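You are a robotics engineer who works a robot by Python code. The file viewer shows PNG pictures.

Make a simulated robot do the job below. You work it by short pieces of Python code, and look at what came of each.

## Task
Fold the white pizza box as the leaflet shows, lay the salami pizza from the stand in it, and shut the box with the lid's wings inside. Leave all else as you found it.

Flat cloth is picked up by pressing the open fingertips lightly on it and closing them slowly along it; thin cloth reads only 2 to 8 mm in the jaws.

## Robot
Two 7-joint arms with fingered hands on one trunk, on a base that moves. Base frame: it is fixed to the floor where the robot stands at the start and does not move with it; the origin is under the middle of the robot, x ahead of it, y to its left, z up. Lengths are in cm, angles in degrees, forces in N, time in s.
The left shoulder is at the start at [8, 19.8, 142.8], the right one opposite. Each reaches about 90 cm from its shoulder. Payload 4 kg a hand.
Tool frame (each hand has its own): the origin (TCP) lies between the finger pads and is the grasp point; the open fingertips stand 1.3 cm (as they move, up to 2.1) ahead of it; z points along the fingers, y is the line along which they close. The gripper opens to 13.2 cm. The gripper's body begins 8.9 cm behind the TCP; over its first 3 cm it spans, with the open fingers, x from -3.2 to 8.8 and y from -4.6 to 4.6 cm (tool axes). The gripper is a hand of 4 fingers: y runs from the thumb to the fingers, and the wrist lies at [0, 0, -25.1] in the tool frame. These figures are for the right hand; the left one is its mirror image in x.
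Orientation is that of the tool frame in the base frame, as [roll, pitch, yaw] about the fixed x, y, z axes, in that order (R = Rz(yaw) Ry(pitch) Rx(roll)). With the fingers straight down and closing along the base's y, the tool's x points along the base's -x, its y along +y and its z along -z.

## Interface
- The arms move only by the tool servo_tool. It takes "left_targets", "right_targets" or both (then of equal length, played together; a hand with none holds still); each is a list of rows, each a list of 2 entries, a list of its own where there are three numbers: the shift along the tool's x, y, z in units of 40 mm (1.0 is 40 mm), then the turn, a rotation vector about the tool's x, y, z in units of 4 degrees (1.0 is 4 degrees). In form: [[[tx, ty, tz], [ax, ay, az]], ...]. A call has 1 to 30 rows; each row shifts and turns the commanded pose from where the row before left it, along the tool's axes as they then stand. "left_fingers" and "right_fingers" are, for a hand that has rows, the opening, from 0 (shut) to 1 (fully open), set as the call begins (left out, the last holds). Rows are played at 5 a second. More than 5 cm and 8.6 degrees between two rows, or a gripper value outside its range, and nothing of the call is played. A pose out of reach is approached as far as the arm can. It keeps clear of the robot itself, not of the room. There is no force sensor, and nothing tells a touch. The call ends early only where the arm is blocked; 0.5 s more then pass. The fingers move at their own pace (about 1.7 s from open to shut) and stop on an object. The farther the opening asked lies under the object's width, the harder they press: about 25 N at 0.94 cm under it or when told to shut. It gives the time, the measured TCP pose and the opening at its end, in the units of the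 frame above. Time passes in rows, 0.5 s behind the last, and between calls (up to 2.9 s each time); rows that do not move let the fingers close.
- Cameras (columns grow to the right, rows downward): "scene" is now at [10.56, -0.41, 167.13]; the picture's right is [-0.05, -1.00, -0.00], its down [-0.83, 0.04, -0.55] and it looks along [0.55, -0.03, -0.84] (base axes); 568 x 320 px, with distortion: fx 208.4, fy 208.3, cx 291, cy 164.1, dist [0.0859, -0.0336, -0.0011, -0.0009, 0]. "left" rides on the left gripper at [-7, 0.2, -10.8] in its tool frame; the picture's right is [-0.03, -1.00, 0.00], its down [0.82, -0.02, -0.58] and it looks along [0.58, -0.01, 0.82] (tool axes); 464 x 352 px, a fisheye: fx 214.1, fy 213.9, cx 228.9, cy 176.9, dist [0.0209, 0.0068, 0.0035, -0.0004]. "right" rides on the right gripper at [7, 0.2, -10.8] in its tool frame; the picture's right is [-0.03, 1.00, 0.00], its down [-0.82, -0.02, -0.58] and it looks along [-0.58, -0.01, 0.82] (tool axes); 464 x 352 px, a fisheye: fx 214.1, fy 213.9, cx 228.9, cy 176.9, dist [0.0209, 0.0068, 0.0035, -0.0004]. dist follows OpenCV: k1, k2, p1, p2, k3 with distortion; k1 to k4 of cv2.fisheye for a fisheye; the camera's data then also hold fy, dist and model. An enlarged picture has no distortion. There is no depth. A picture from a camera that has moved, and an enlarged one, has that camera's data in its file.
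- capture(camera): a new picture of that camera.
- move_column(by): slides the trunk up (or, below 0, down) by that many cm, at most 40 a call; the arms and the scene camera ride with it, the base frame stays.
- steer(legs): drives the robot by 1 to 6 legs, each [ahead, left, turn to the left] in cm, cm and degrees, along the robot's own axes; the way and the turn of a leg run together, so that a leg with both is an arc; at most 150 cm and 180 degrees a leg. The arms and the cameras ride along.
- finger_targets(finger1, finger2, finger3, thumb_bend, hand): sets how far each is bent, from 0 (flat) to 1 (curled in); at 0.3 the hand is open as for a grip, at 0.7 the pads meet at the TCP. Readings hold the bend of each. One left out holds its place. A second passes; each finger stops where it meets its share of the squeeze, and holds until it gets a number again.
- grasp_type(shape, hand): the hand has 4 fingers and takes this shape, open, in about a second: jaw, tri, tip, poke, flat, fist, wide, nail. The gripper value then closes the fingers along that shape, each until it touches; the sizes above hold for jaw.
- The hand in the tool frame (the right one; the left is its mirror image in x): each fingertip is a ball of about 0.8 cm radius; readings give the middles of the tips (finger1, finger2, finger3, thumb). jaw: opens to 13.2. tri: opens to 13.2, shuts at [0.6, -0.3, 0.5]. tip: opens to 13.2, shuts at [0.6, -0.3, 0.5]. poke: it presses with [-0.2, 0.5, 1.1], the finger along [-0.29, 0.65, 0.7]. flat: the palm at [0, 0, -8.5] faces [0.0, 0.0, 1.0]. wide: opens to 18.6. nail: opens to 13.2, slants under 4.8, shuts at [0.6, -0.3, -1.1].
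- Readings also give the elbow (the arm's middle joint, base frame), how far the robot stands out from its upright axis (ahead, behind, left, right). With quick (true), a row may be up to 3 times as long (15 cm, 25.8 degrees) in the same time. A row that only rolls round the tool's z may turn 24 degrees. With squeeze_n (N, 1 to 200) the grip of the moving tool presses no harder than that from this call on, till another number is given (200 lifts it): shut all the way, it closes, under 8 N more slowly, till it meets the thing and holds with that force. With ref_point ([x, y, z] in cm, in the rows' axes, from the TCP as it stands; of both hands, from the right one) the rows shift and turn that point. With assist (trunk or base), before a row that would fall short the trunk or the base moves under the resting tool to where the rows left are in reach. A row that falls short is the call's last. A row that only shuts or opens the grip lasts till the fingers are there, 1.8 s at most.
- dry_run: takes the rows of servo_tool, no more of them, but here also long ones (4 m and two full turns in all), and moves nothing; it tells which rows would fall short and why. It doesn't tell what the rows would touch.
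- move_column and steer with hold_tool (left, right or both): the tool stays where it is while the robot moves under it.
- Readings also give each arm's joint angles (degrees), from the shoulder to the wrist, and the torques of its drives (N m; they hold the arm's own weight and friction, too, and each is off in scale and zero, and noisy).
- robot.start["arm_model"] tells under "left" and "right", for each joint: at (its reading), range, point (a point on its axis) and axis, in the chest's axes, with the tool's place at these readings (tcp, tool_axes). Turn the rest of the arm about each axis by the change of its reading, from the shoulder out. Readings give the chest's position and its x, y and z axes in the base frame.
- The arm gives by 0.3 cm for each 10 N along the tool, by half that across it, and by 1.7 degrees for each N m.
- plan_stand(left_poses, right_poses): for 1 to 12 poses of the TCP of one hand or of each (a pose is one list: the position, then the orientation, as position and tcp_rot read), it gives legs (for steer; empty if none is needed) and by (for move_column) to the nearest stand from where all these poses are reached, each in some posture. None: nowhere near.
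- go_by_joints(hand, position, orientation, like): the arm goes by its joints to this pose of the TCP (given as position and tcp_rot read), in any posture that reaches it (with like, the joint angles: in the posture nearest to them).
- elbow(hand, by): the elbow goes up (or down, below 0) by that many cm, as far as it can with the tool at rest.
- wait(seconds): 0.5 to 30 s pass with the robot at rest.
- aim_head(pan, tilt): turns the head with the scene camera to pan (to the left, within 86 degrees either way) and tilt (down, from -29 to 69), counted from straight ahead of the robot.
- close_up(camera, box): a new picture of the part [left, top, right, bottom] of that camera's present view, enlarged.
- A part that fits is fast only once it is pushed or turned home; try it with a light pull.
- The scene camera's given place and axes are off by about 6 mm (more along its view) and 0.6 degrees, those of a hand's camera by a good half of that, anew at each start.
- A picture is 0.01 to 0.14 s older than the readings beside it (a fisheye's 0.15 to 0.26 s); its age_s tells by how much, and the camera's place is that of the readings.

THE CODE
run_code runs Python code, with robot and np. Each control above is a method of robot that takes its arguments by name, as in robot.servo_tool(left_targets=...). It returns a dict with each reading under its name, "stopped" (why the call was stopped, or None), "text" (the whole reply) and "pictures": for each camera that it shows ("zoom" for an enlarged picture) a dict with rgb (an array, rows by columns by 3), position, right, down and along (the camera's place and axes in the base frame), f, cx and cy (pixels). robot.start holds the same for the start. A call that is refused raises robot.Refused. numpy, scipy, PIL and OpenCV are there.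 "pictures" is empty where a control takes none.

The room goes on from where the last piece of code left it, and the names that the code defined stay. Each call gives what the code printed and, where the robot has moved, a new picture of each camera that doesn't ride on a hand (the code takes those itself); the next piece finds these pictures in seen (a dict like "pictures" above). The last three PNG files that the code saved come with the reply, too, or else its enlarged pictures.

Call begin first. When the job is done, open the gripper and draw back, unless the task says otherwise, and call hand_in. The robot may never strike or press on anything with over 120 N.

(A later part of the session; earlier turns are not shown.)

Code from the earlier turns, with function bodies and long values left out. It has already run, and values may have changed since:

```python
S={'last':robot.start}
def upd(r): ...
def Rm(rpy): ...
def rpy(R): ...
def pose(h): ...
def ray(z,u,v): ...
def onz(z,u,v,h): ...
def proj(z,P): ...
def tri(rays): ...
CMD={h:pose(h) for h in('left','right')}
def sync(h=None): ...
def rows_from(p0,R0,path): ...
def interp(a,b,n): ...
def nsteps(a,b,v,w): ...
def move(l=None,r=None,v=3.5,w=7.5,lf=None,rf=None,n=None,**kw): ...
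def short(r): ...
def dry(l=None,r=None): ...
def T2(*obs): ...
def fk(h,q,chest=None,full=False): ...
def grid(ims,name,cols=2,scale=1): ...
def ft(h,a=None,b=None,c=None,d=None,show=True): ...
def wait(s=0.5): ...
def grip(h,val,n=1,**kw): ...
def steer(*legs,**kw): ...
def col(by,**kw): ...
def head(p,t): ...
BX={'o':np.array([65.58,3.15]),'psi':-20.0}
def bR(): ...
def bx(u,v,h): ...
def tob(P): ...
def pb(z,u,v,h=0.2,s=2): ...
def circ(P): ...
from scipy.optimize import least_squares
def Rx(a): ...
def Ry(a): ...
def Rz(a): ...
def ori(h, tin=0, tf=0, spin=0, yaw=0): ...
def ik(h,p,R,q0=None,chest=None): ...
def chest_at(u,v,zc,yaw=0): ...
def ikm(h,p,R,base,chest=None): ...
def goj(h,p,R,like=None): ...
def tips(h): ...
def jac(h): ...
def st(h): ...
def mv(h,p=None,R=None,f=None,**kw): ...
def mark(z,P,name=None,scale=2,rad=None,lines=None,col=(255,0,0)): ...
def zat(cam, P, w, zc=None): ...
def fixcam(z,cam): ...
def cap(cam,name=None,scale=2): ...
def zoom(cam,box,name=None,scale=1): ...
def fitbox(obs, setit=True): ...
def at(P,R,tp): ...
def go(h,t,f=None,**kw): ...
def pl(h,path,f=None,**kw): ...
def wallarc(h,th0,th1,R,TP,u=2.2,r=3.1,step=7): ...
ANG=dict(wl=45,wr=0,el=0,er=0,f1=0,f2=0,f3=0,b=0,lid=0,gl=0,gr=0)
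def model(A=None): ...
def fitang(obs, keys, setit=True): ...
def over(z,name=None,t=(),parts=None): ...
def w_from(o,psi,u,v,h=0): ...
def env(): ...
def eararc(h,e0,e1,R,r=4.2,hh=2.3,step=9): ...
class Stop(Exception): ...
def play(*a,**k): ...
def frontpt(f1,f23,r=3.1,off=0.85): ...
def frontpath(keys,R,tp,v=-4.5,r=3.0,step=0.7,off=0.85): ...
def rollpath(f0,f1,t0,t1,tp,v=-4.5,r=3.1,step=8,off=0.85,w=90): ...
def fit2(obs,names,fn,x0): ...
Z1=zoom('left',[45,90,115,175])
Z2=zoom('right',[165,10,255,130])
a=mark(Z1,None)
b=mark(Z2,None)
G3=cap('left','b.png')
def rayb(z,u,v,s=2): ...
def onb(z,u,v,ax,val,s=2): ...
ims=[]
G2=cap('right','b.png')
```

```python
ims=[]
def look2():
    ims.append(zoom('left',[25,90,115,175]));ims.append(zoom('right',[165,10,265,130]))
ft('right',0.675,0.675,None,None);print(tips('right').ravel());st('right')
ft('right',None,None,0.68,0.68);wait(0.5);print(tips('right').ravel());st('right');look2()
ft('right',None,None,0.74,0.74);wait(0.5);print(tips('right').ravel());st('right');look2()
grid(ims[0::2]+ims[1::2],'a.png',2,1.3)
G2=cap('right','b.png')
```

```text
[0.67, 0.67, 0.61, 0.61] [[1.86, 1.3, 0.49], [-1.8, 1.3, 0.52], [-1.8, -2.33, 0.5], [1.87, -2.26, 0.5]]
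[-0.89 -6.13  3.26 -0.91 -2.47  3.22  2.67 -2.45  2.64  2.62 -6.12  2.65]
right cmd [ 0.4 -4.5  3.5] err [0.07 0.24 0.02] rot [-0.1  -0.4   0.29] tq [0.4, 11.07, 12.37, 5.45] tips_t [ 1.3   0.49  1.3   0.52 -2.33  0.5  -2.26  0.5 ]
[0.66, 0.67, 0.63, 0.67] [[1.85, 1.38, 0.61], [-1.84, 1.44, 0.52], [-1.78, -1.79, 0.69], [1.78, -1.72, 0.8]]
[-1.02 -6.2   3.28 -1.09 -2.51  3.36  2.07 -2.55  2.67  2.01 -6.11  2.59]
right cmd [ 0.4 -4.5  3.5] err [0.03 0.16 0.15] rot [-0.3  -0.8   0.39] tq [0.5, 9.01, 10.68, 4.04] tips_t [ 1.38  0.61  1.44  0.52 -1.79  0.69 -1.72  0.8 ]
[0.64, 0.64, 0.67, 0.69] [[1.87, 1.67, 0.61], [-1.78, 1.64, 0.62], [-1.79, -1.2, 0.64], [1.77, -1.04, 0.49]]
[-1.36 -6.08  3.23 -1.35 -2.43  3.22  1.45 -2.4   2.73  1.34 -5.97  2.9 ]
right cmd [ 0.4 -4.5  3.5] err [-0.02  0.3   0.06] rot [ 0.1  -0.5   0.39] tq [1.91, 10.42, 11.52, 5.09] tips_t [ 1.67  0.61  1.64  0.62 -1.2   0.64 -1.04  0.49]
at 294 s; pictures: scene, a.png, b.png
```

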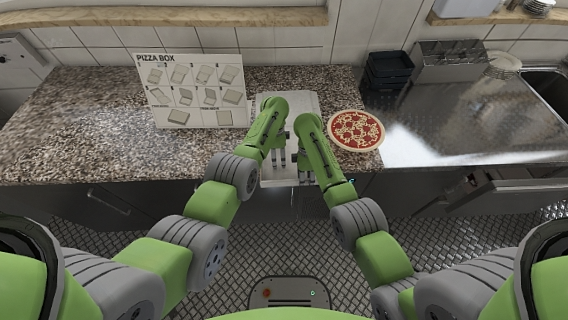

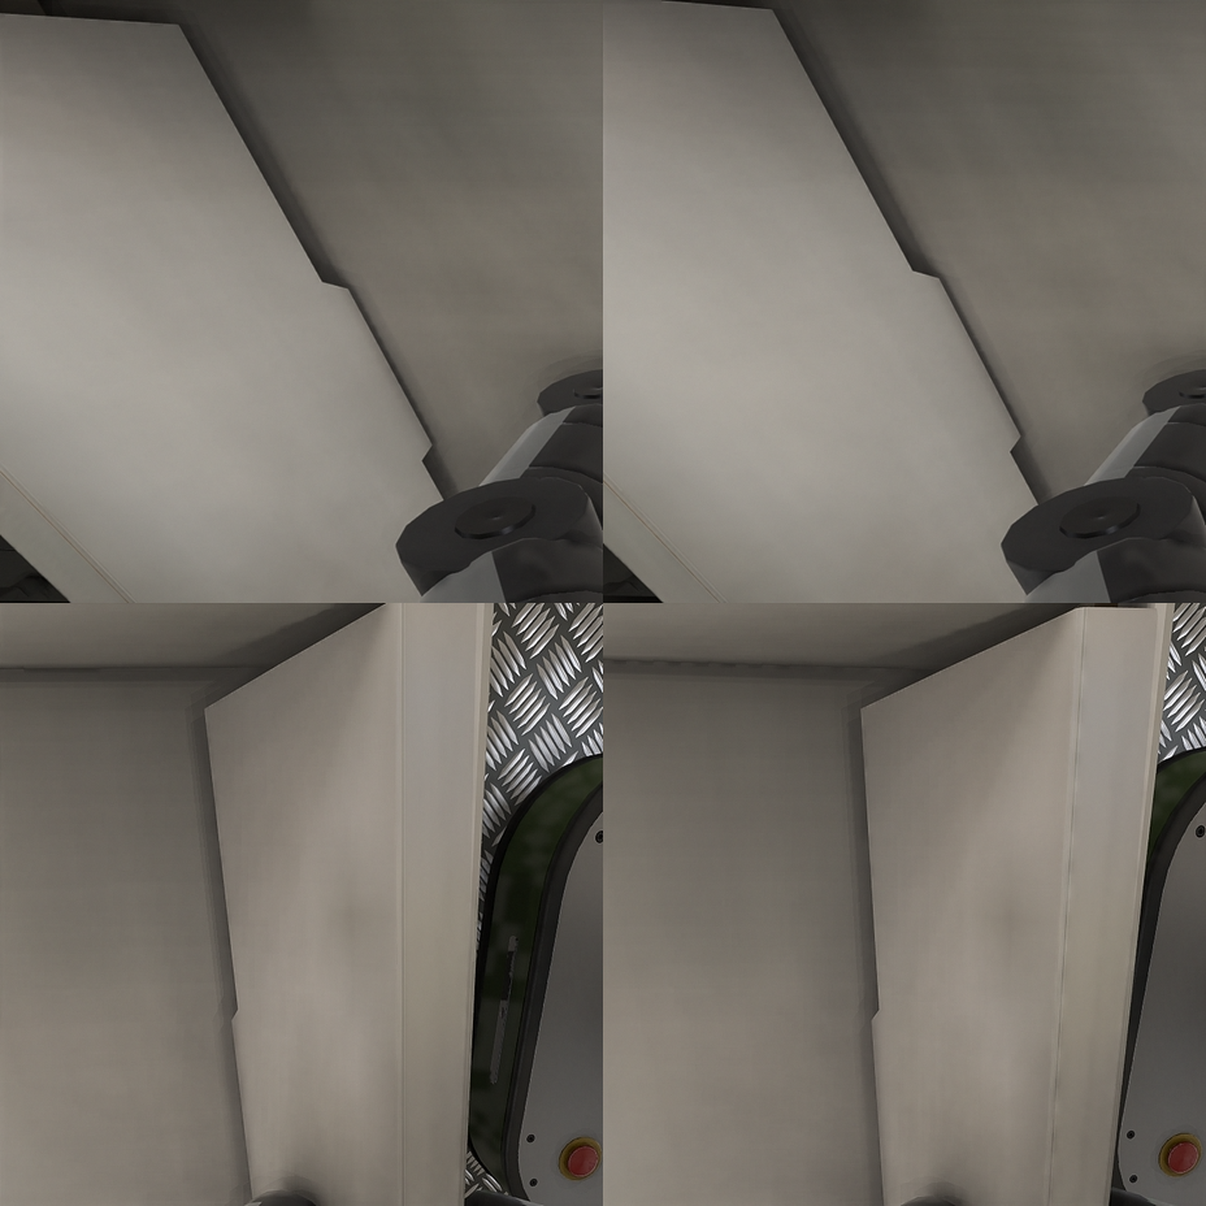

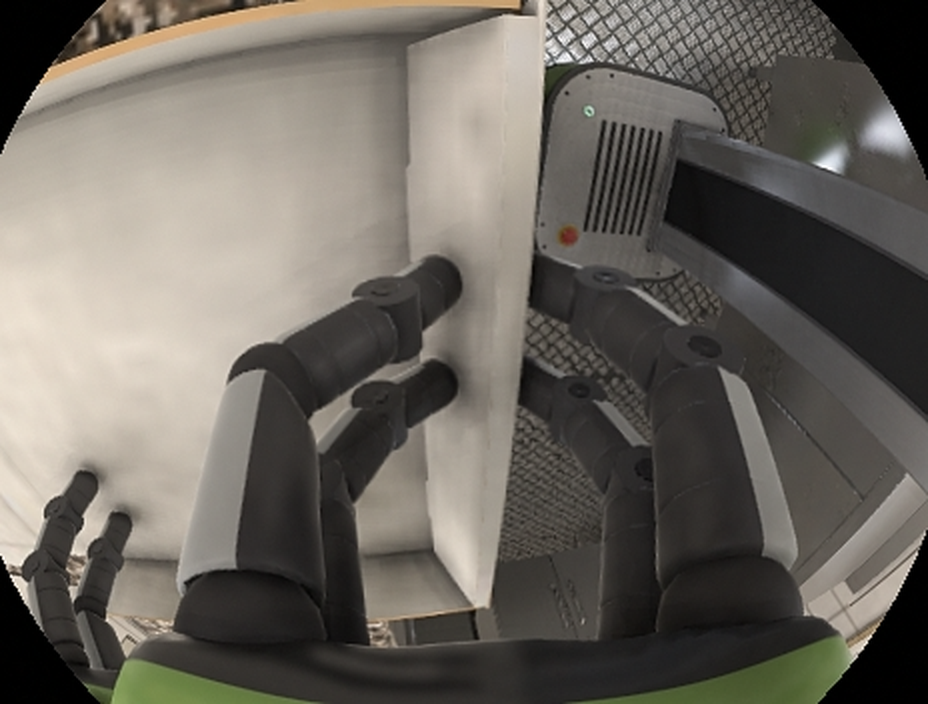

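```python
ims=[]
p0,R0=CMD['right'];tpn=np.array([0,1.65,0.6]);Pn=tob(p0+R0@tpn);print(Pn)
for tf in [-3,4,11]:
    go('right',at(Pn,ori('right',0,tf,90),tpn),n=3);print(tips('right').ravel(),S['last']['right_bend']);look2()
grid(ims[0::2]+ims[1::2],'a.png',3,1)
G2=cap('right','b.png')
```

```text
[-1.33 -4.5   3.2 ]
right at [52.42  1.66 91.81] rpy [ 177.1    0.1 -105.1] err [-0.03  0.27 -0.05] [ 0.07 -0.12  0.09] w 1.21 t 294.8
[-1.4  -6.09  3.14 -1.27 -2.35  3.06  1.45 -2.5   3.    1.27 -6.09  3.06] [0.65, 0.65, 0.67, 0.69]
right at [52.4   1.68 91.87] rpy [-176.1    0.1 -104.8] err [ 0.02  0.27 -0.19] [0.12 0.07 0.39] w 1.13 t 295.8
[-1.22 -6.    3.07 -1.13 -2.41  2.85  1.49 -2.48  3.21  1.32 -6.07  3.25] [0.66, 0.65, 0.67, 0.69]
right at [52.14  1.69 92.06] rpy [-169.2    0.2 -105. ] err [-0.15  0.25 -0.19] [0.25 0.14 0.19] w 1.03 t 296.9
[-1.4  -6.06  3.08 -1.27 -2.46  2.89  1.24 -2.52  3.58  1.1  -6.03  3.55] [0.66, 0.66, 0.67, 0.69]
at 297 s; pictures: scene, a.png, b.png
```

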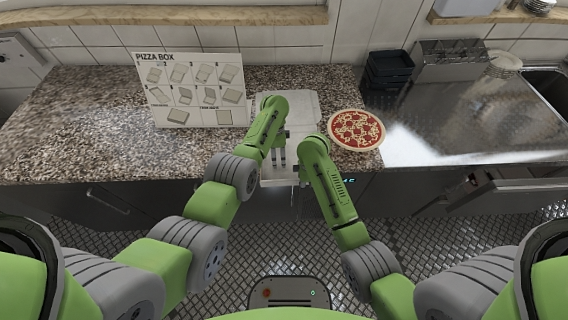

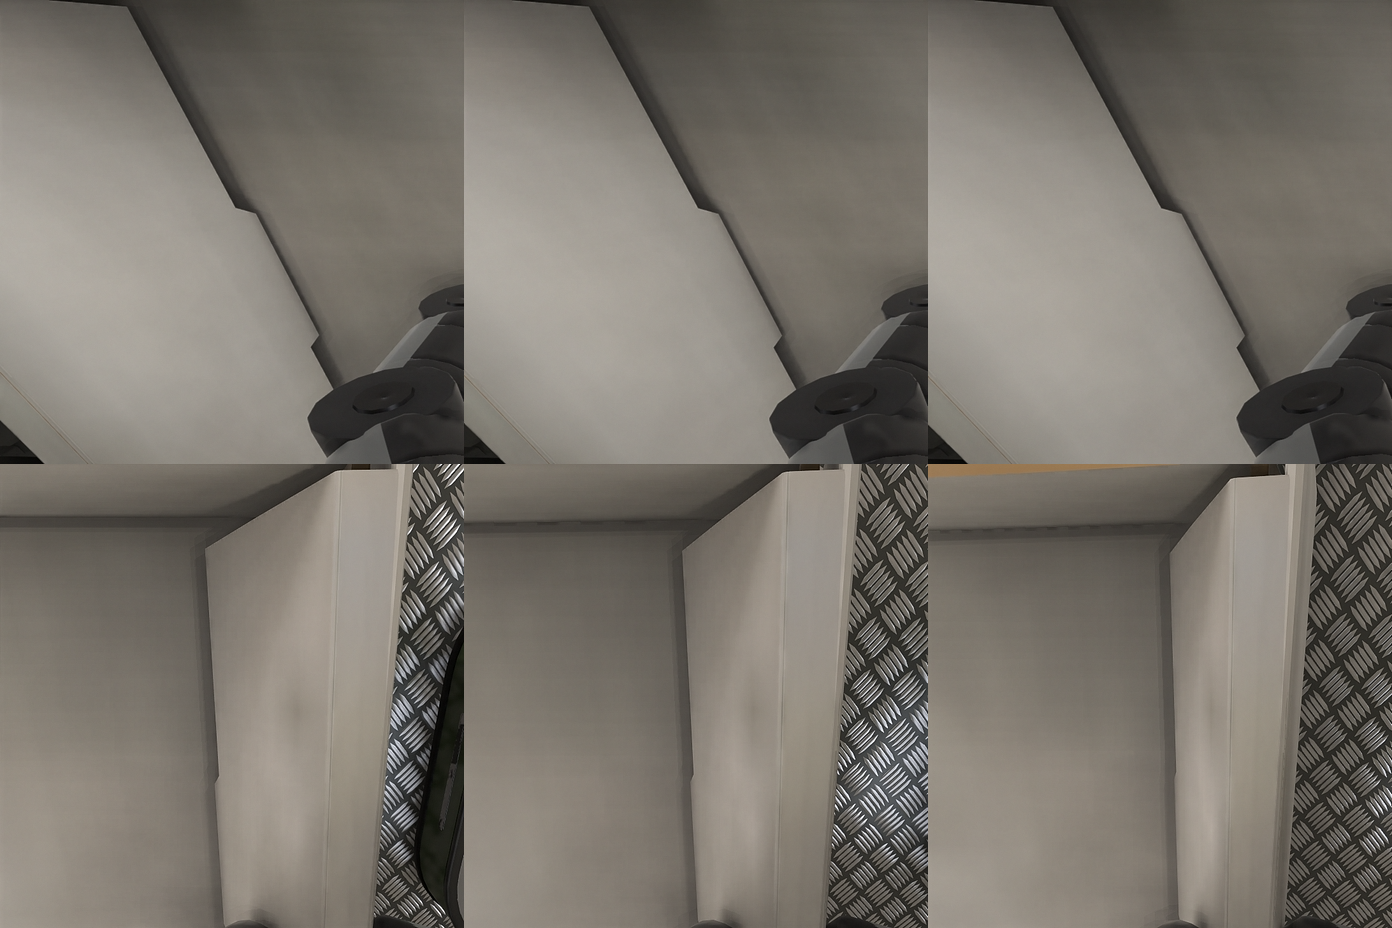

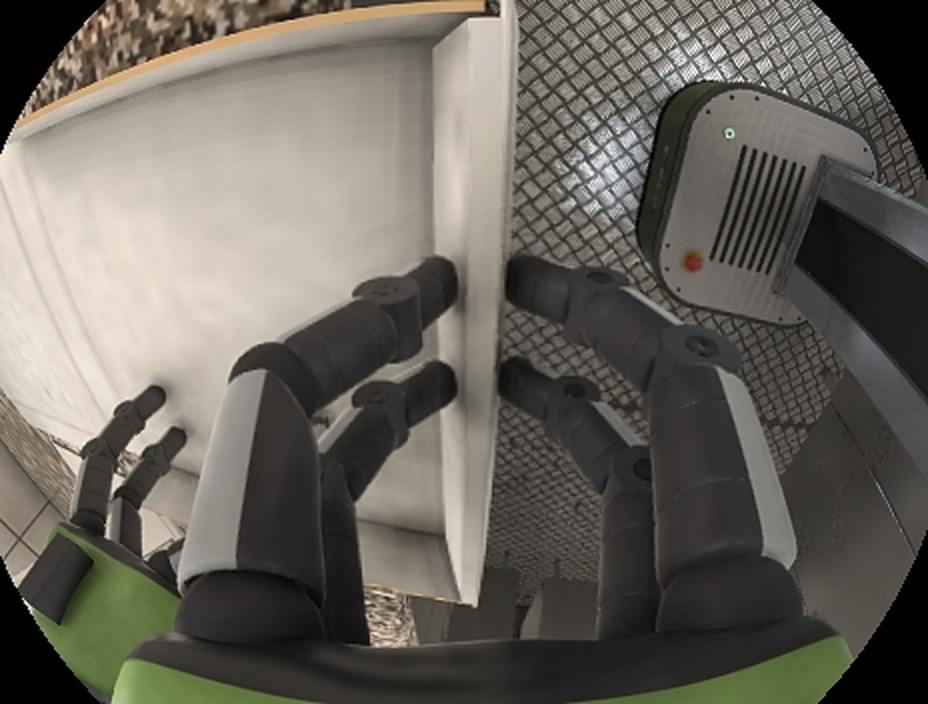

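```python
ft('right',None,None,0.55,0.55);ims=[];look2()
ft('right',0.55,0.55,0.42,0.42);look2()
mv('right',(0.2,-4.5,6),v=1)
mv('right',(-0.5,-4.5,10),v=1.5);look2()
grid(ims[0::2]+ims[1::2],'a.png',3,1)
G2=cap('right','b.png');F1=zat('scene',(2,0,2),50);over(F1,'c.png',parts=['f1','f2','f3','wl']);
```

```text
[0.65, 0.65, 0.55, 0.54] [[1.82, 1.63, 0.59], [-1.77, 1.46, 0.68], [-1.72, -3.21, 0.65], [1.73, -3.38, 0.54]]
[0.55, 0.55, 0.42, 0.44] [[1.74, 3.24, 0.63], [-1.73, 3.29, 0.46], [-1.65, -5.43, 0.47], [1.82, -5.29, 0.54]]
right at [52.28  1.41 94.11] rpy [-168.7    0.  -105.3] err [-0.03 -0.02 -0.04] [-0.08 -0.29 -0.11] w 7.12 t 300.1
right at [51.63  1.89 97.98] rpy [-168.8    0.  -105.3] err [-0.    0.28 -0.17] [-0.05 -0.19 -0.11] w 7.12 t 301.2
at 301 s; pictures: scene, a.png, b.png, c.png
```

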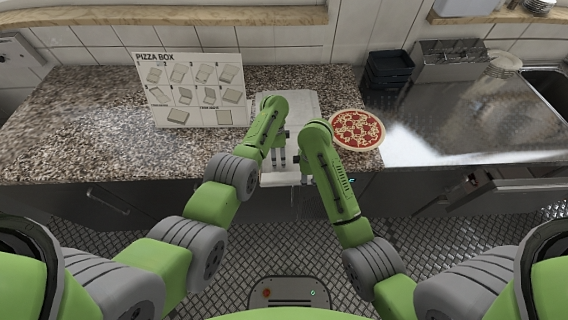

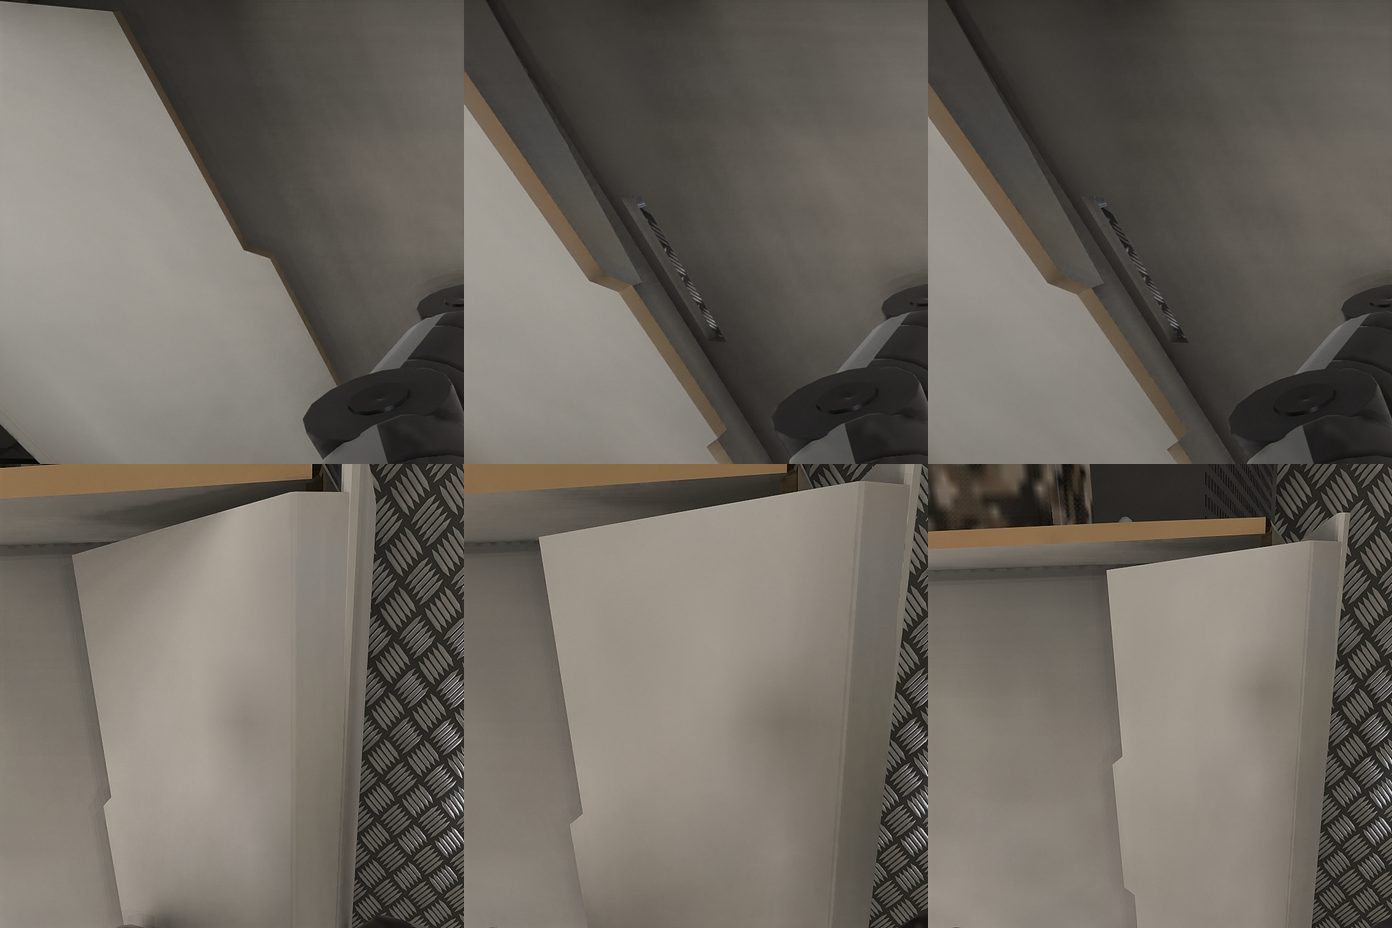

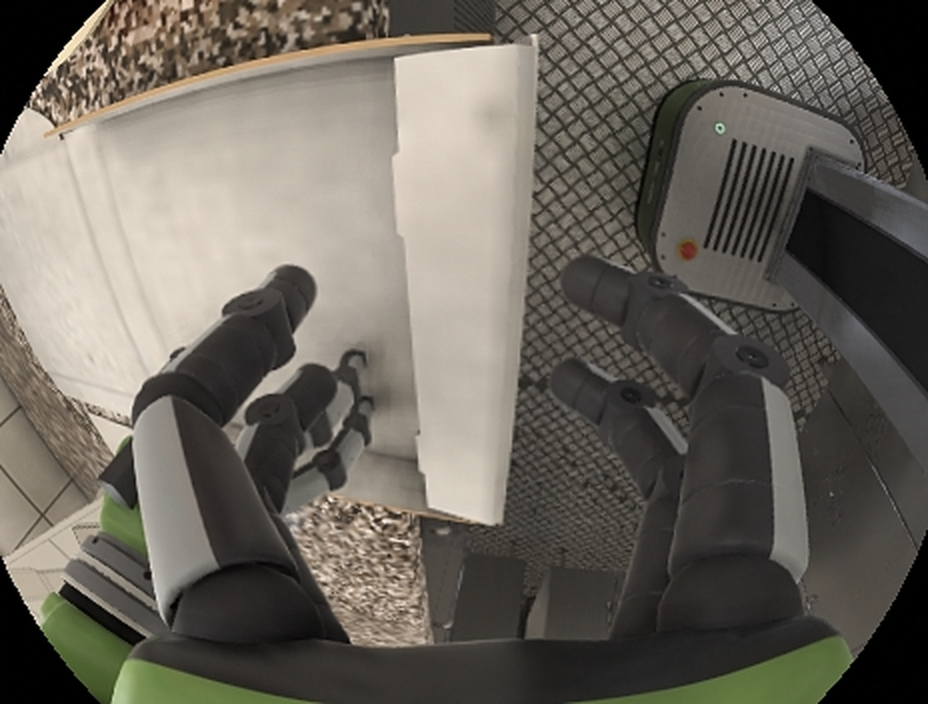

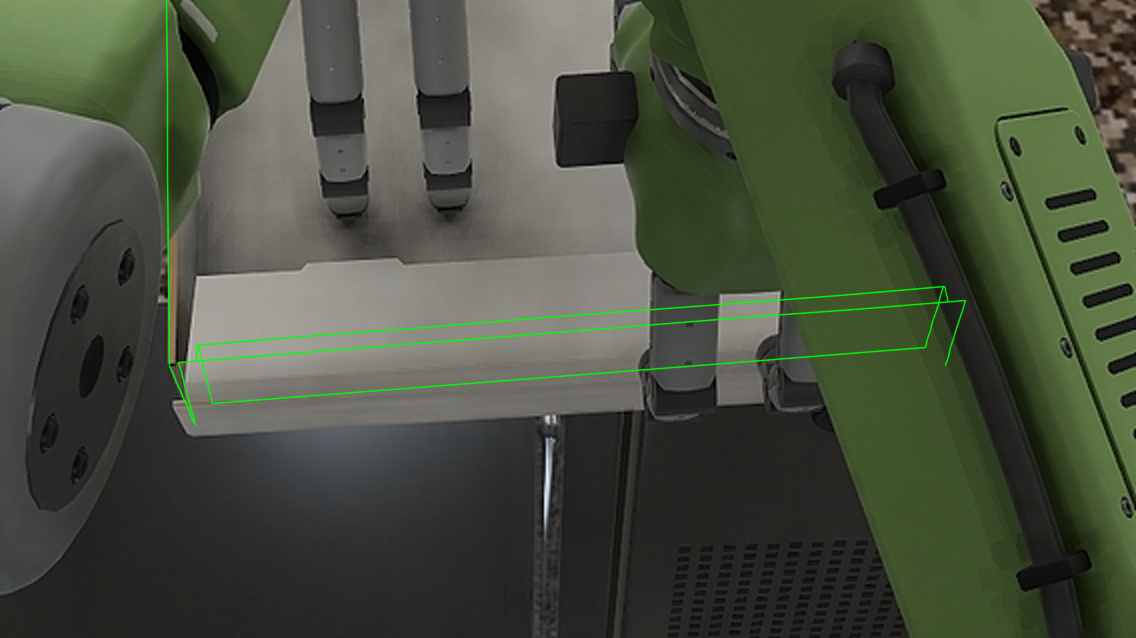

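```python
def fitall(obs,keys=(),tie=None,pose_=True):
    o0=BX['o'].copy();ps0=BX['psi'];keys=list(keys)
    def ap(x):
        if pose_: BX['o']=o0+x[:2];BX['psi']=ps0+x[2]
        A=dict(zip(keys,x[3:]))
        if tie: A.update({k:A[v] for k,v in tie.items()})
        return A
    def f(x):
        M=model(ap(x));out=[]
        for z,u,v,p,i in obs:
            P=bx(*(M[p][i] if isinstance(p,str) else p));o,d=ray(z,(u+0.5)/2-0.5,(v+0.5)/2-0.5);out.append(np.cross(P-o,d))
        return np.r_[np.concatenate(out),1e-4*x[:3]]
    s=least_squares(f,[0,0,0]+[ANG[k] for k in keys]);A=ap(s.x);ANG.update(A)
    print('shift',Rz(ps0)[:2,:2].T@s.x[:2],'turn',round(s.x[2],2),BX,{k:round(float(v),1) for k,v in A.items()},'res',np.linalg.norm(s.fun[:-3].reshape(-1,3),axis=1))
ANG.update(f1=75,f2=52,f3=52)
ZL=ims[4]
fitall([(ZL,358,394,(0.72,9.05,.2),0),(ZL,524,682,(0.72,5.4,.2),0),(F1,173,365,'wl',1),(F1,174,403,'f1',1),(F1,197,277,'f3',1),(G2,491,38,'wr',1),(G2,46,134,'wr',2),(G2,535,37,'f1',2),(G2,394,58,'f3',2)],['wl','wr','f1','f2'],tie={'f3':'f2'})
F1=zat('scene',(10,0,2),70)
over(F1,'a.png');over(G2,'b.png');over(cap('left'),'c.png');
```

```text
shift [-0.23  0.07] turn -1.7 {'o': array([53.09,  5.96]), 'psi': np.float64(-16.883256133575244)} {'wl': 88.5, 'wr': 93.6, 'f1': 70.3, 'f2': 55.5, 'f3': 55.5} res [0.23 0.21 0.13 0.09 0.04 0.28 0.24 0.11 0.16]
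at 301 s; pictures: a.png, b.png, c.png
```

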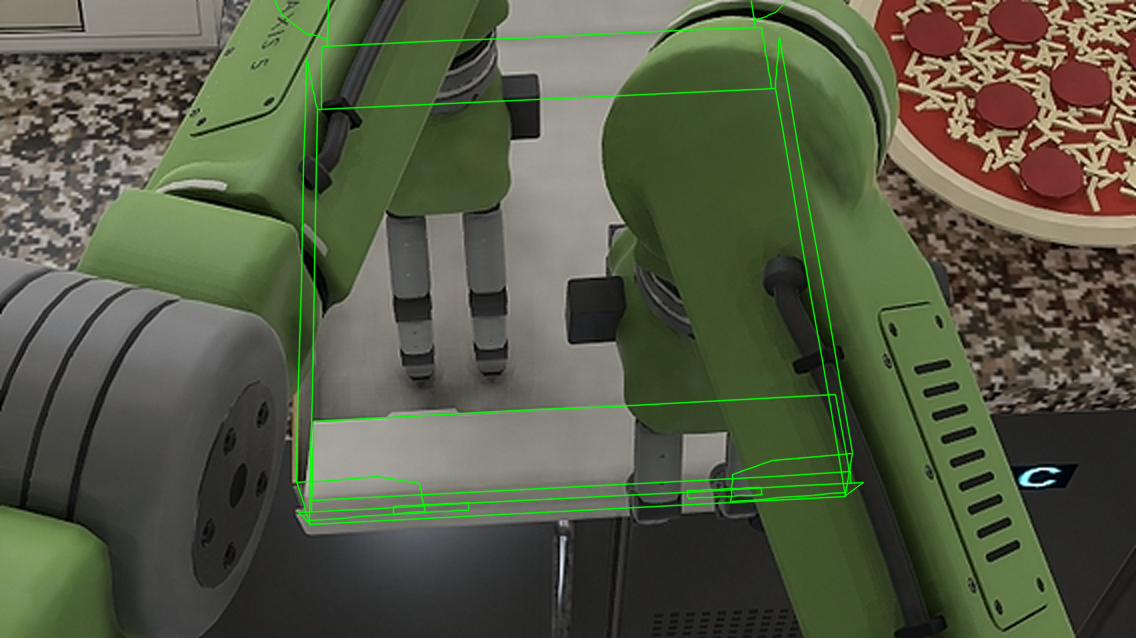

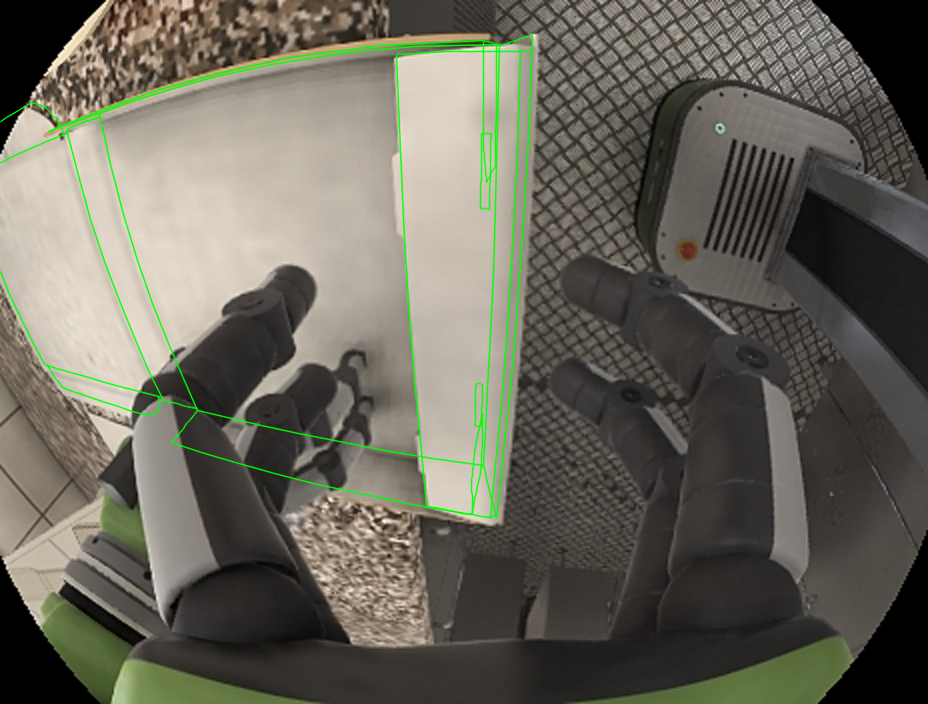

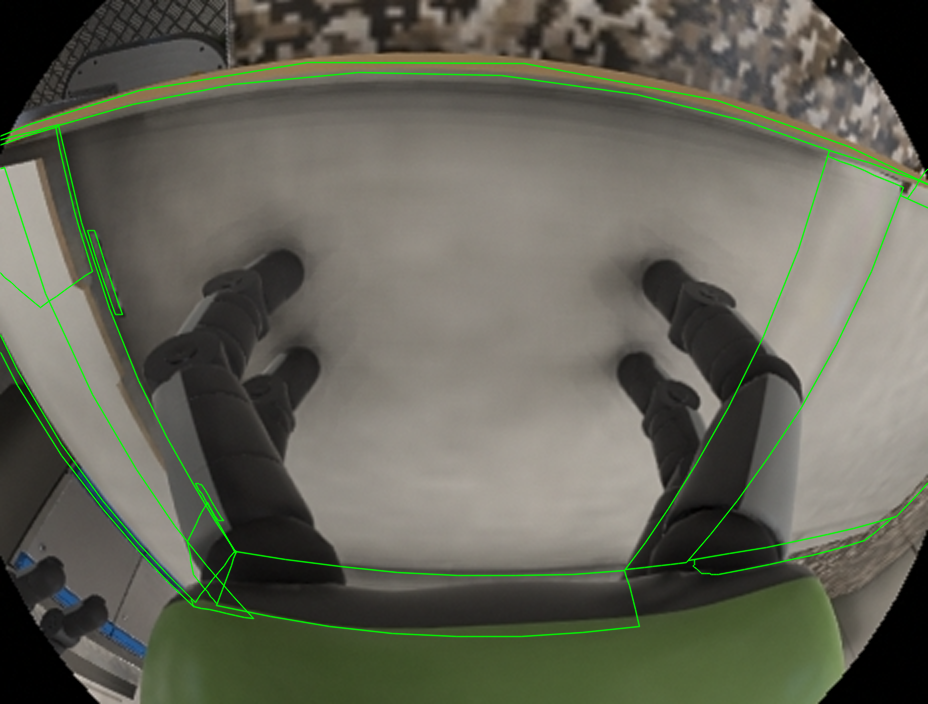

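```python
G3=cap('left')
def tb(*obs):
    P,e=tri([ray(z,(u+0.5)/2-0.5,(v+0.5)/2-0.5) for z,u,v in obs]);return tob(P),np.round(e,2)
print(tb((F1,314,422),(G3,40,159)),tb((F1,314,422),(G2,427,508)),tb((G3,40,159),(G2,427,508)))
print('tab',tb((F1,391,410),(G3,87,292)),tb((F1,391,410),(G2,420,470)))
print('wall top',tb((F1,298,512),(G2,502,523)))
print(model()['f3'],model()['f1'])
Z1=zoom('right',[195,0,295,60]);Z2=zoom('right',[195,220,275,275]);Z3=zat('scene',(0,11,3),14)
grid([mark(Z1,None),mark(Z2,None)],'a.png',2,0.8);mark(Z3,None,'b.png');
```

```text
(array([ 3.5 , 12.43,  4.03]), array([0.09, 0.09])) (array([ 2.94, 12.41,  5.03]), array([0.02, 0.02])) (array([ 3.32, 12.61,  4.41]), array([0.5, 0.5]))
tab (array([3.94, 8.68, 4.15]), array([0.16, 0.16])) (array([3.32, 8.76, 4.89]), array([0.1, 0.1]))
wall top (array([-1.88, 13.03,  4.95]), array([0.11, 0.11]))
[[ -1.21  12.45   4.97]
 [  3.03  12.45   4.88]
 [  3.03 -12.45   4.88]
 [ -1.21 -12.45   4.97]] [[  0.    13.1    0.15]
 [ -1.55  13.1    4.5 ]
 [ -1.55 -13.1    4.5 ]
 [  0.   -13.1    0.15]]
at 301 s; pictures: a.png, b.png
```

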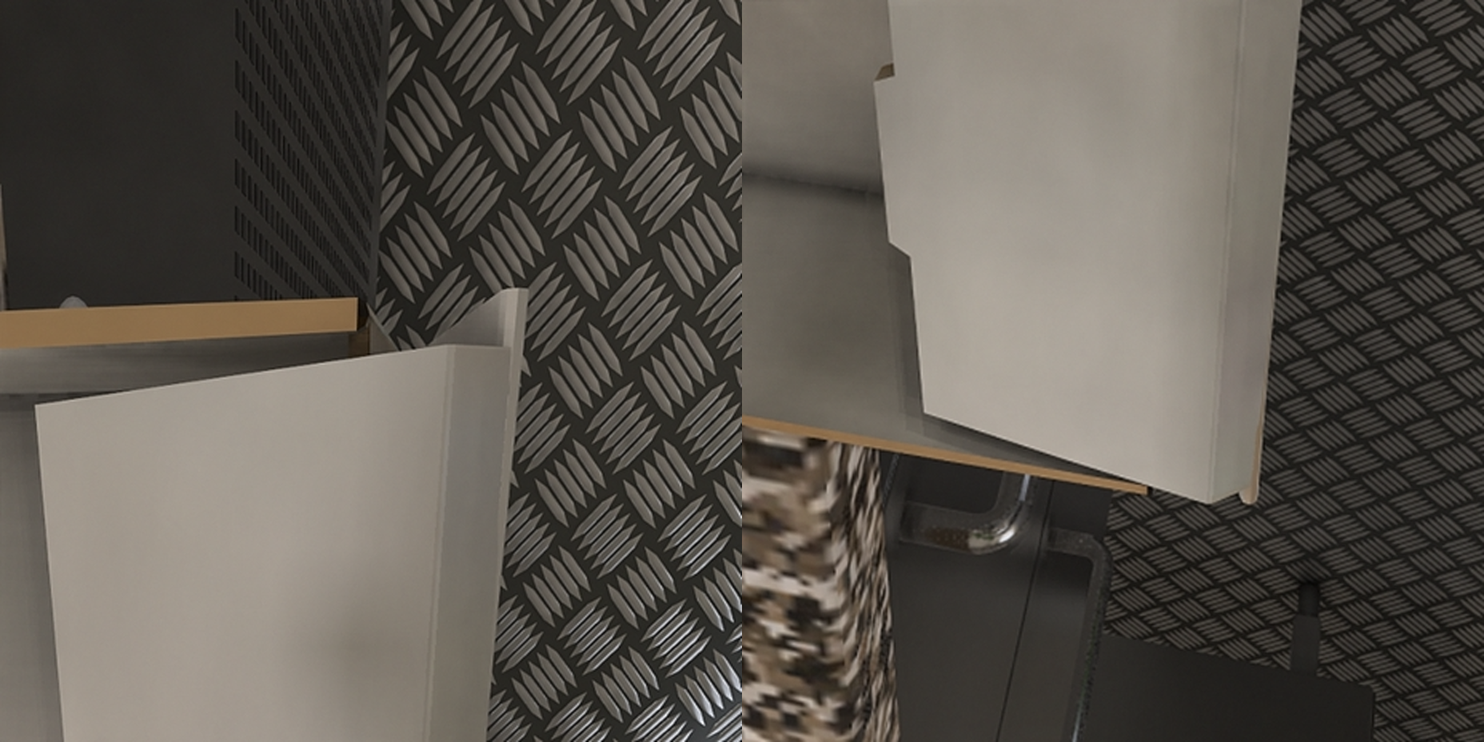

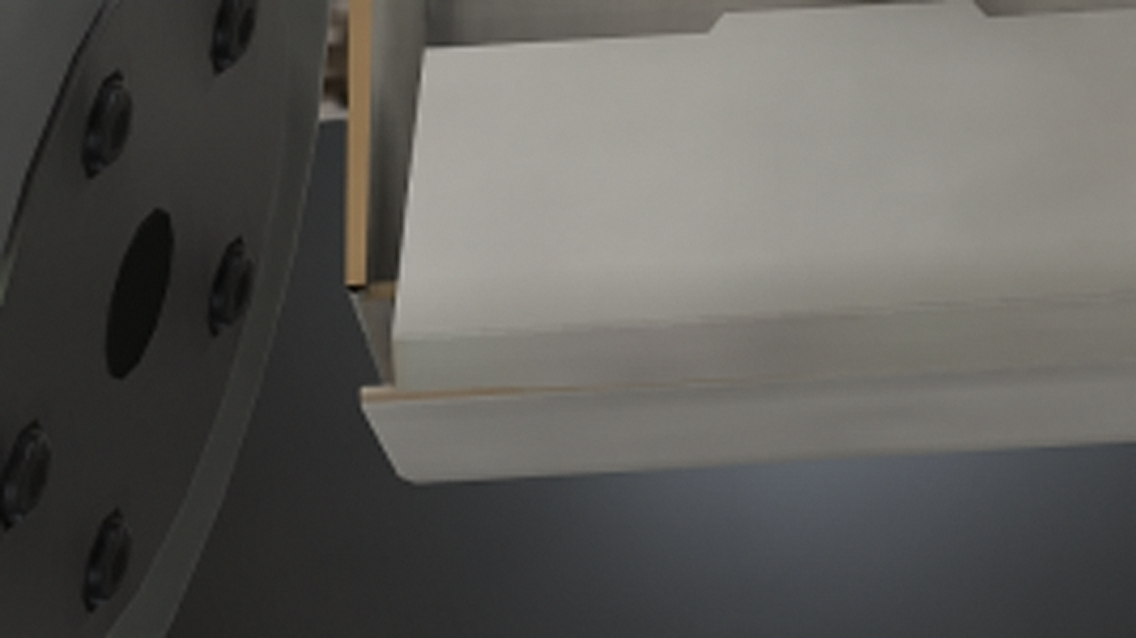

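```python
ft('right',0.45,0.45,0.59,0.59)
RV=ori('right',0,0,90);TPB=(0,-2.65,0.5)
go('right',at((2.4,-4.5,6.3),RV,TPB),v=2)
ims=[]
def look3():
    ims.append(zoom('left',[25,90,115,175]));ims.append(zoom('right',[150,10,290,200]))
pl('right',frontpath([(72,105),(72,116),(88,125),(88,142)],RV,TPB,r=3.45,step=0.4));print(tips('right').ravel());look3()
pl('right',frontpath([(88,142),(88,158)],RV,TPB,r=3.45,step=0.3));print(tips('right').ravel());look3()
ft('right',0.67,0.67,None,None);print(tips('right').ravel());st('right');look3()
grid(ims[0::2]+ims[1::2],'a.png',3,1)
```

```text
[0.45, 0.45, 0.58, 0.59] [[1.85, 4.91, 0.46], [-1.85, 4.91, 0.57], [-1.81, -2.76, 0.55], [1.88, -2.69, 0.56]]
right at [51.54  1.78 94.73] rpy [ 179.7   -0.2 -107. ] err [-0.01  0.06 -0.22] [-0.1   0.35 -0.12] w 6.04 t 302.9
right at [52.62  1.74 92.03] rpy [-179.1   -0.2 -106.8] err [0.26 0.26 0.5 ] [-0.45 -0.8   0.08] w 5.99 t 305.4
[-4.13 -6.03  3.35 -4.13 -2.33  3.23  3.35 -2.41  3.54  3.34 -6.08  3.44]
right at [51.72  1.79 90.84] rpy [-179.9    0.  -107. ] err [-0.    0.12  0.1 ] [-0.03 -0.1  -0.12] w 6.21 t 306.9
[-5.02 -6.22  2.22 -5.01 -2.52  2.11  2.79 -2.63  2.15  2.69 -6.37  2.27]
[0.66, 0.67, 0.6, 0.58] [[1.75, 1.33, 0.48], [-1.82, 1.44, 0.45], [-1.86, -2.61, 0.37], [1.85, -2.6, 0.46]]
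[-1.52 -6.2   2.08 -1.62 -2.63  2.11  2.43 -2.6   2.19  2.41 -6.31  2.1 ]
right cmd [-0.07 -4.5   2.59] err [-0.12  0.05 -0.03] rot [-0.1   0.   -0.12] tq [0.51, 9.67, 13.81, 7.79] tips_t [ 1.33  0.48  1.44  0.45 -2.61  0.37 -2.6   0.46]
at 308 s; pictures: scene, a.png
```

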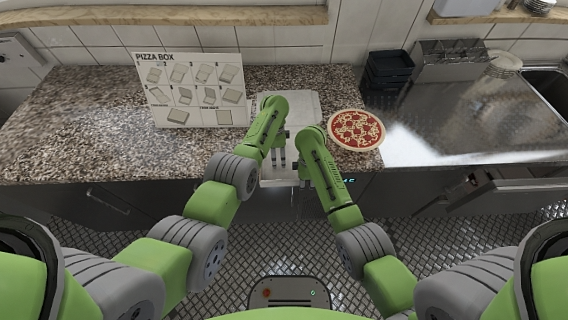

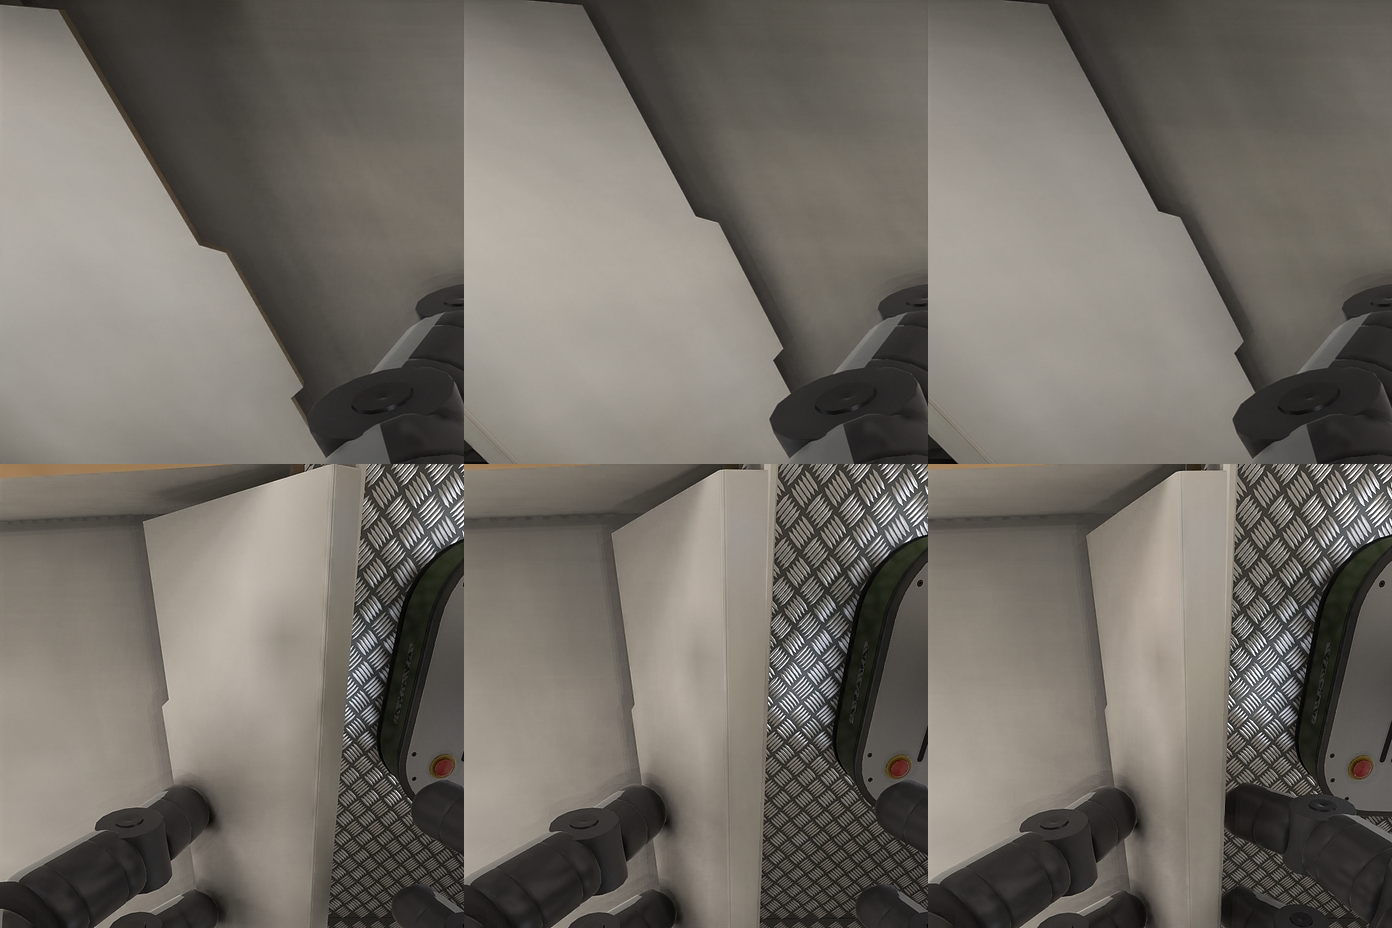

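```python
ims=[]
mv('right',(0.25,-4.5,1.85),n=3);print(tips('right').ravel())
ft('right',0.69,0.69,None,None,show=False);print(tips('right').ravel())
for b in [0.635,0.68,0.72]:
    ft('right',None,None,b,b);print(tips('right').ravel());st('right');look3()
grid(ims[0::2]+ims[1::2],'a.png',3,1)
```

```text
right at [51.82  1.73 89.96] rpy [ 179.9   -0.2 -106.8] err [-0.2   0.15 -0.04] [-0.16  0.15  0.08] w 2.47 t 309.6
[-1.28 -6.24  1.22 -1.34 -2.66  1.3   2.97 -2.59  1.42  2.59 -6.19  1.16]
[-1.07 -6.26  1.09 -1.21 -2.7   1.1   2.27 -2.74  1.12  2.35 -6.19  1.1 ]
[0.67, 0.67, 0.61, 0.63] [[1.88, 1.21, 0.6], [-1.8, 1.14, 0.63], [-1.81, -2.35, 0.7], [2.28, -2.24, 0.64]]
[-1.21 -6.22  1.17 -1.14 -2.54  1.13  2.35 -2.53  1.07  2.24 -6.62  1.14]
right cmd [ 0.25 -4.5   1.85] err [-0.25  0.16 -0.08] rot [-0.1  -0.1  -0.02] tq [0.68, 11.66, 13.23, 6.92] tips_t [ 1.21  0.6   1.14  0.63 -2.35  0.7  -2.24  0.64]
[0.66, 0.66, 0.62, 0.67] [[1.77, 1.39, 0.59], [-1.78, 1.34, 0.61], [-1.9, -2.04, 0.64], [1.81, -1.86, 0.78]]
[-1.   -6.21  1.29 -0.95 -2.66  1.25  2.43 -2.54  1.25  2.25 -6.25  1.13]
right cmd [ 0.25 -4.5   1.85] err [0.13 0.06 0.03] rot [-0.3  -0.5  -0.02] tq [-0.6, 8.46, 11.48, 5.79] tips_t [ 1.39  0.59  1.34  0.61 -2.04  0.64 -1.86  0.78]
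[0.65, 0.65, 0.64, 0.68] [[1.76, 1.48, 0.73], [-1.77, 1.55, 0.64], [-1.78, -1.75, 0.68], [1.89, -1.58, 0.81]]
[-1.37 -6.02  1.13 -1.45 -2.49  1.21  1.85 -2.48  1.18  1.69 -6.15  1.06]
right cmd [ 0.25 -4.5   1.85] err [-0.15  0.24  0.01] rot [-0.2  -0.3   0.08] tq [0.62, 8.48, 11.75, 5.7] tips_t [ 1.48  0.73  1.55  0.64 -1.75  0.68 -1.58  0.81]
at 314 s; pictures: scene, a.png
```

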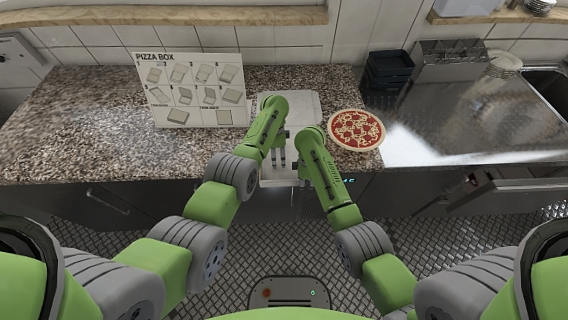

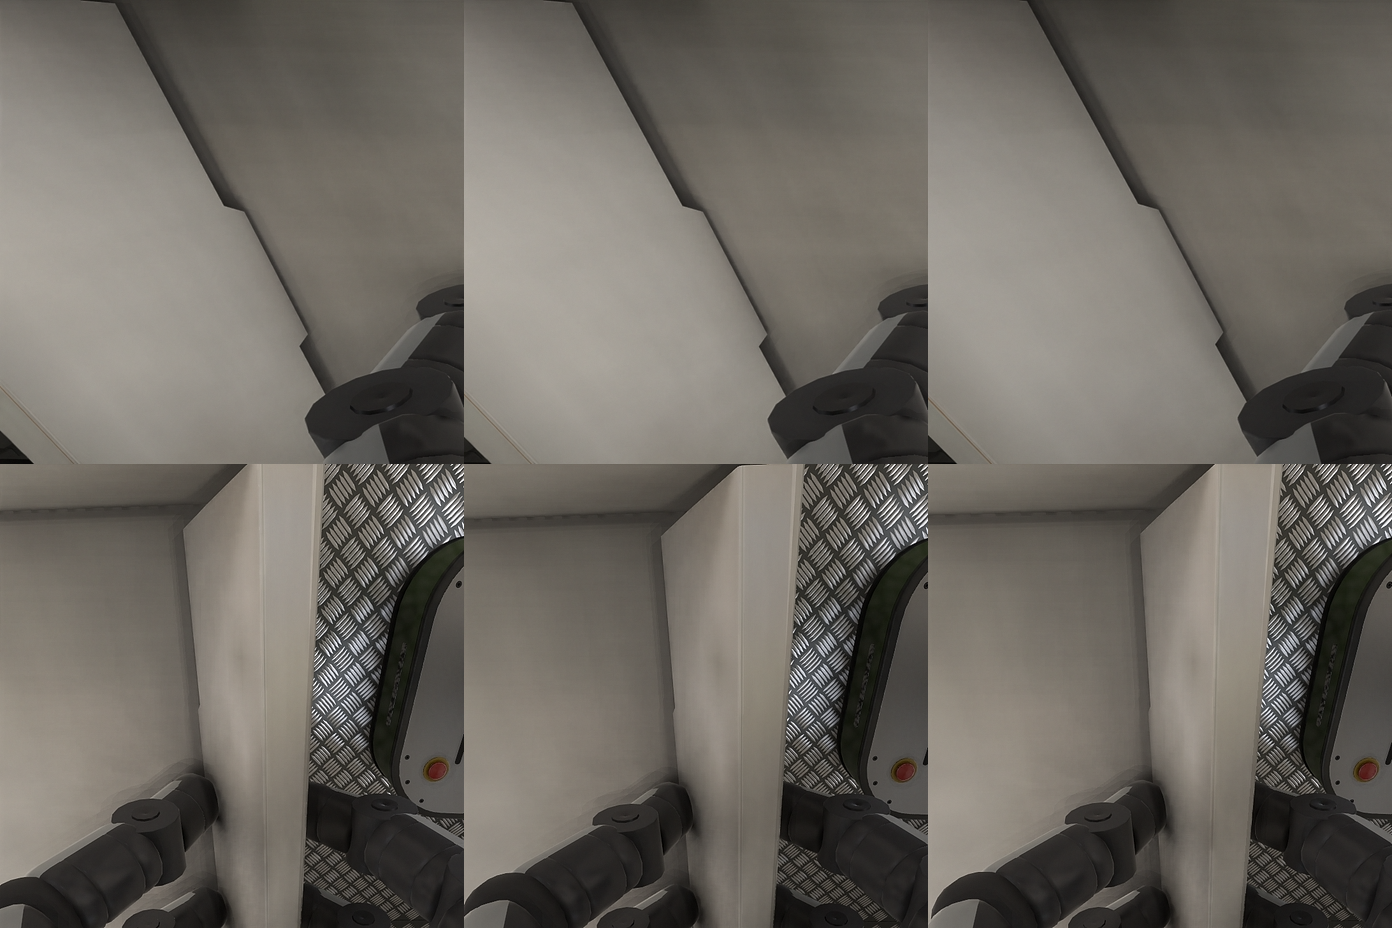

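```python
ims=[]
for a,b in [(0.73,0.76),(0.77,0.80),(0.81,0.84)]:
    ft('right',a,a,b,b);t=tips('right');print(t.ravel(),'gap',t[2:,0].mean()-t[:2,0].mean());st('right');look3()
    if t[2:,0].mean()-t[:2,0].mean()<2.2: break
grid(ims[0::2]+ims[1::2],'a.png',len(ims)//2,1)
```

```text
[0.65, 0.65, 0.65, 0.68] [[1.76, 1.48, 0.73], [-1.77, 1.55, 0.64], [-1.81, -1.39, 0.62], [1.88, -1.38, 0.57]]
[-1.21 -6.1   1.11 -1.29 -2.57  1.2   1.65 -2.52  1.22  1.65 -6.21  1.27] gap 2.9001126007417186
right cmd [ 0.25 -4.5   1.85] err [ 0.02  0.17 -0.01] rot [-0.1  -0.    0.18] tq [0.5, 9.51, 12.63, 6.26] tips_t [ 1.48  0.73  1.55  0.64 -1.39  0.62 -1.38  0.57]
[0.65, 0.65, 0.66, 0.68] [[1.81, 1.53, 0.64], [-1.83, 1.52, 0.52], [-1.82, -1.39, 0.58], [1.92, -1.15, 0.62]]
[-1.34 -6.16  1.12 -1.34 -2.52  1.24  1.57 -2.52  1.18  1.34 -6.26  1.14] gap 2.795138445367013
right cmd [ 0.25 -4.5   1.85] err [-0.06  0.15 -0.09] rot [-0.    0.1   0.18] tq [0.82, 9.56, 13.03, 6.84] tips_t [ 1.53  0.64  1.52  0.52 -1.39  0.58 -1.15  0.62]
[0.65, 0.65, 0.67, 0.68] [[1.81, 1.53, 0.64], [-1.83, 1.52, 0.52], [-1.8, -1.33, 0.56], [1.91, -1.22, 0.45]]
[-1.35 -6.15  1.11 -1.35 -2.51  1.23  1.5  -2.53  1.19  1.4  -6.24  1.3 ] gap 2.800320209610798
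right cmd [ 0.25 -4.5   1.85] err [-0.08  0.17 -0.1 ] rot [-0.    0.1   0.18] tq [1.06, 9.86, 13.58, 6.8] tips_t [ 1.53  0.64  1.52  0.52 -1.33  0.56 -1.22  0.45]
at 317 s; pictures: scene, a.png
```

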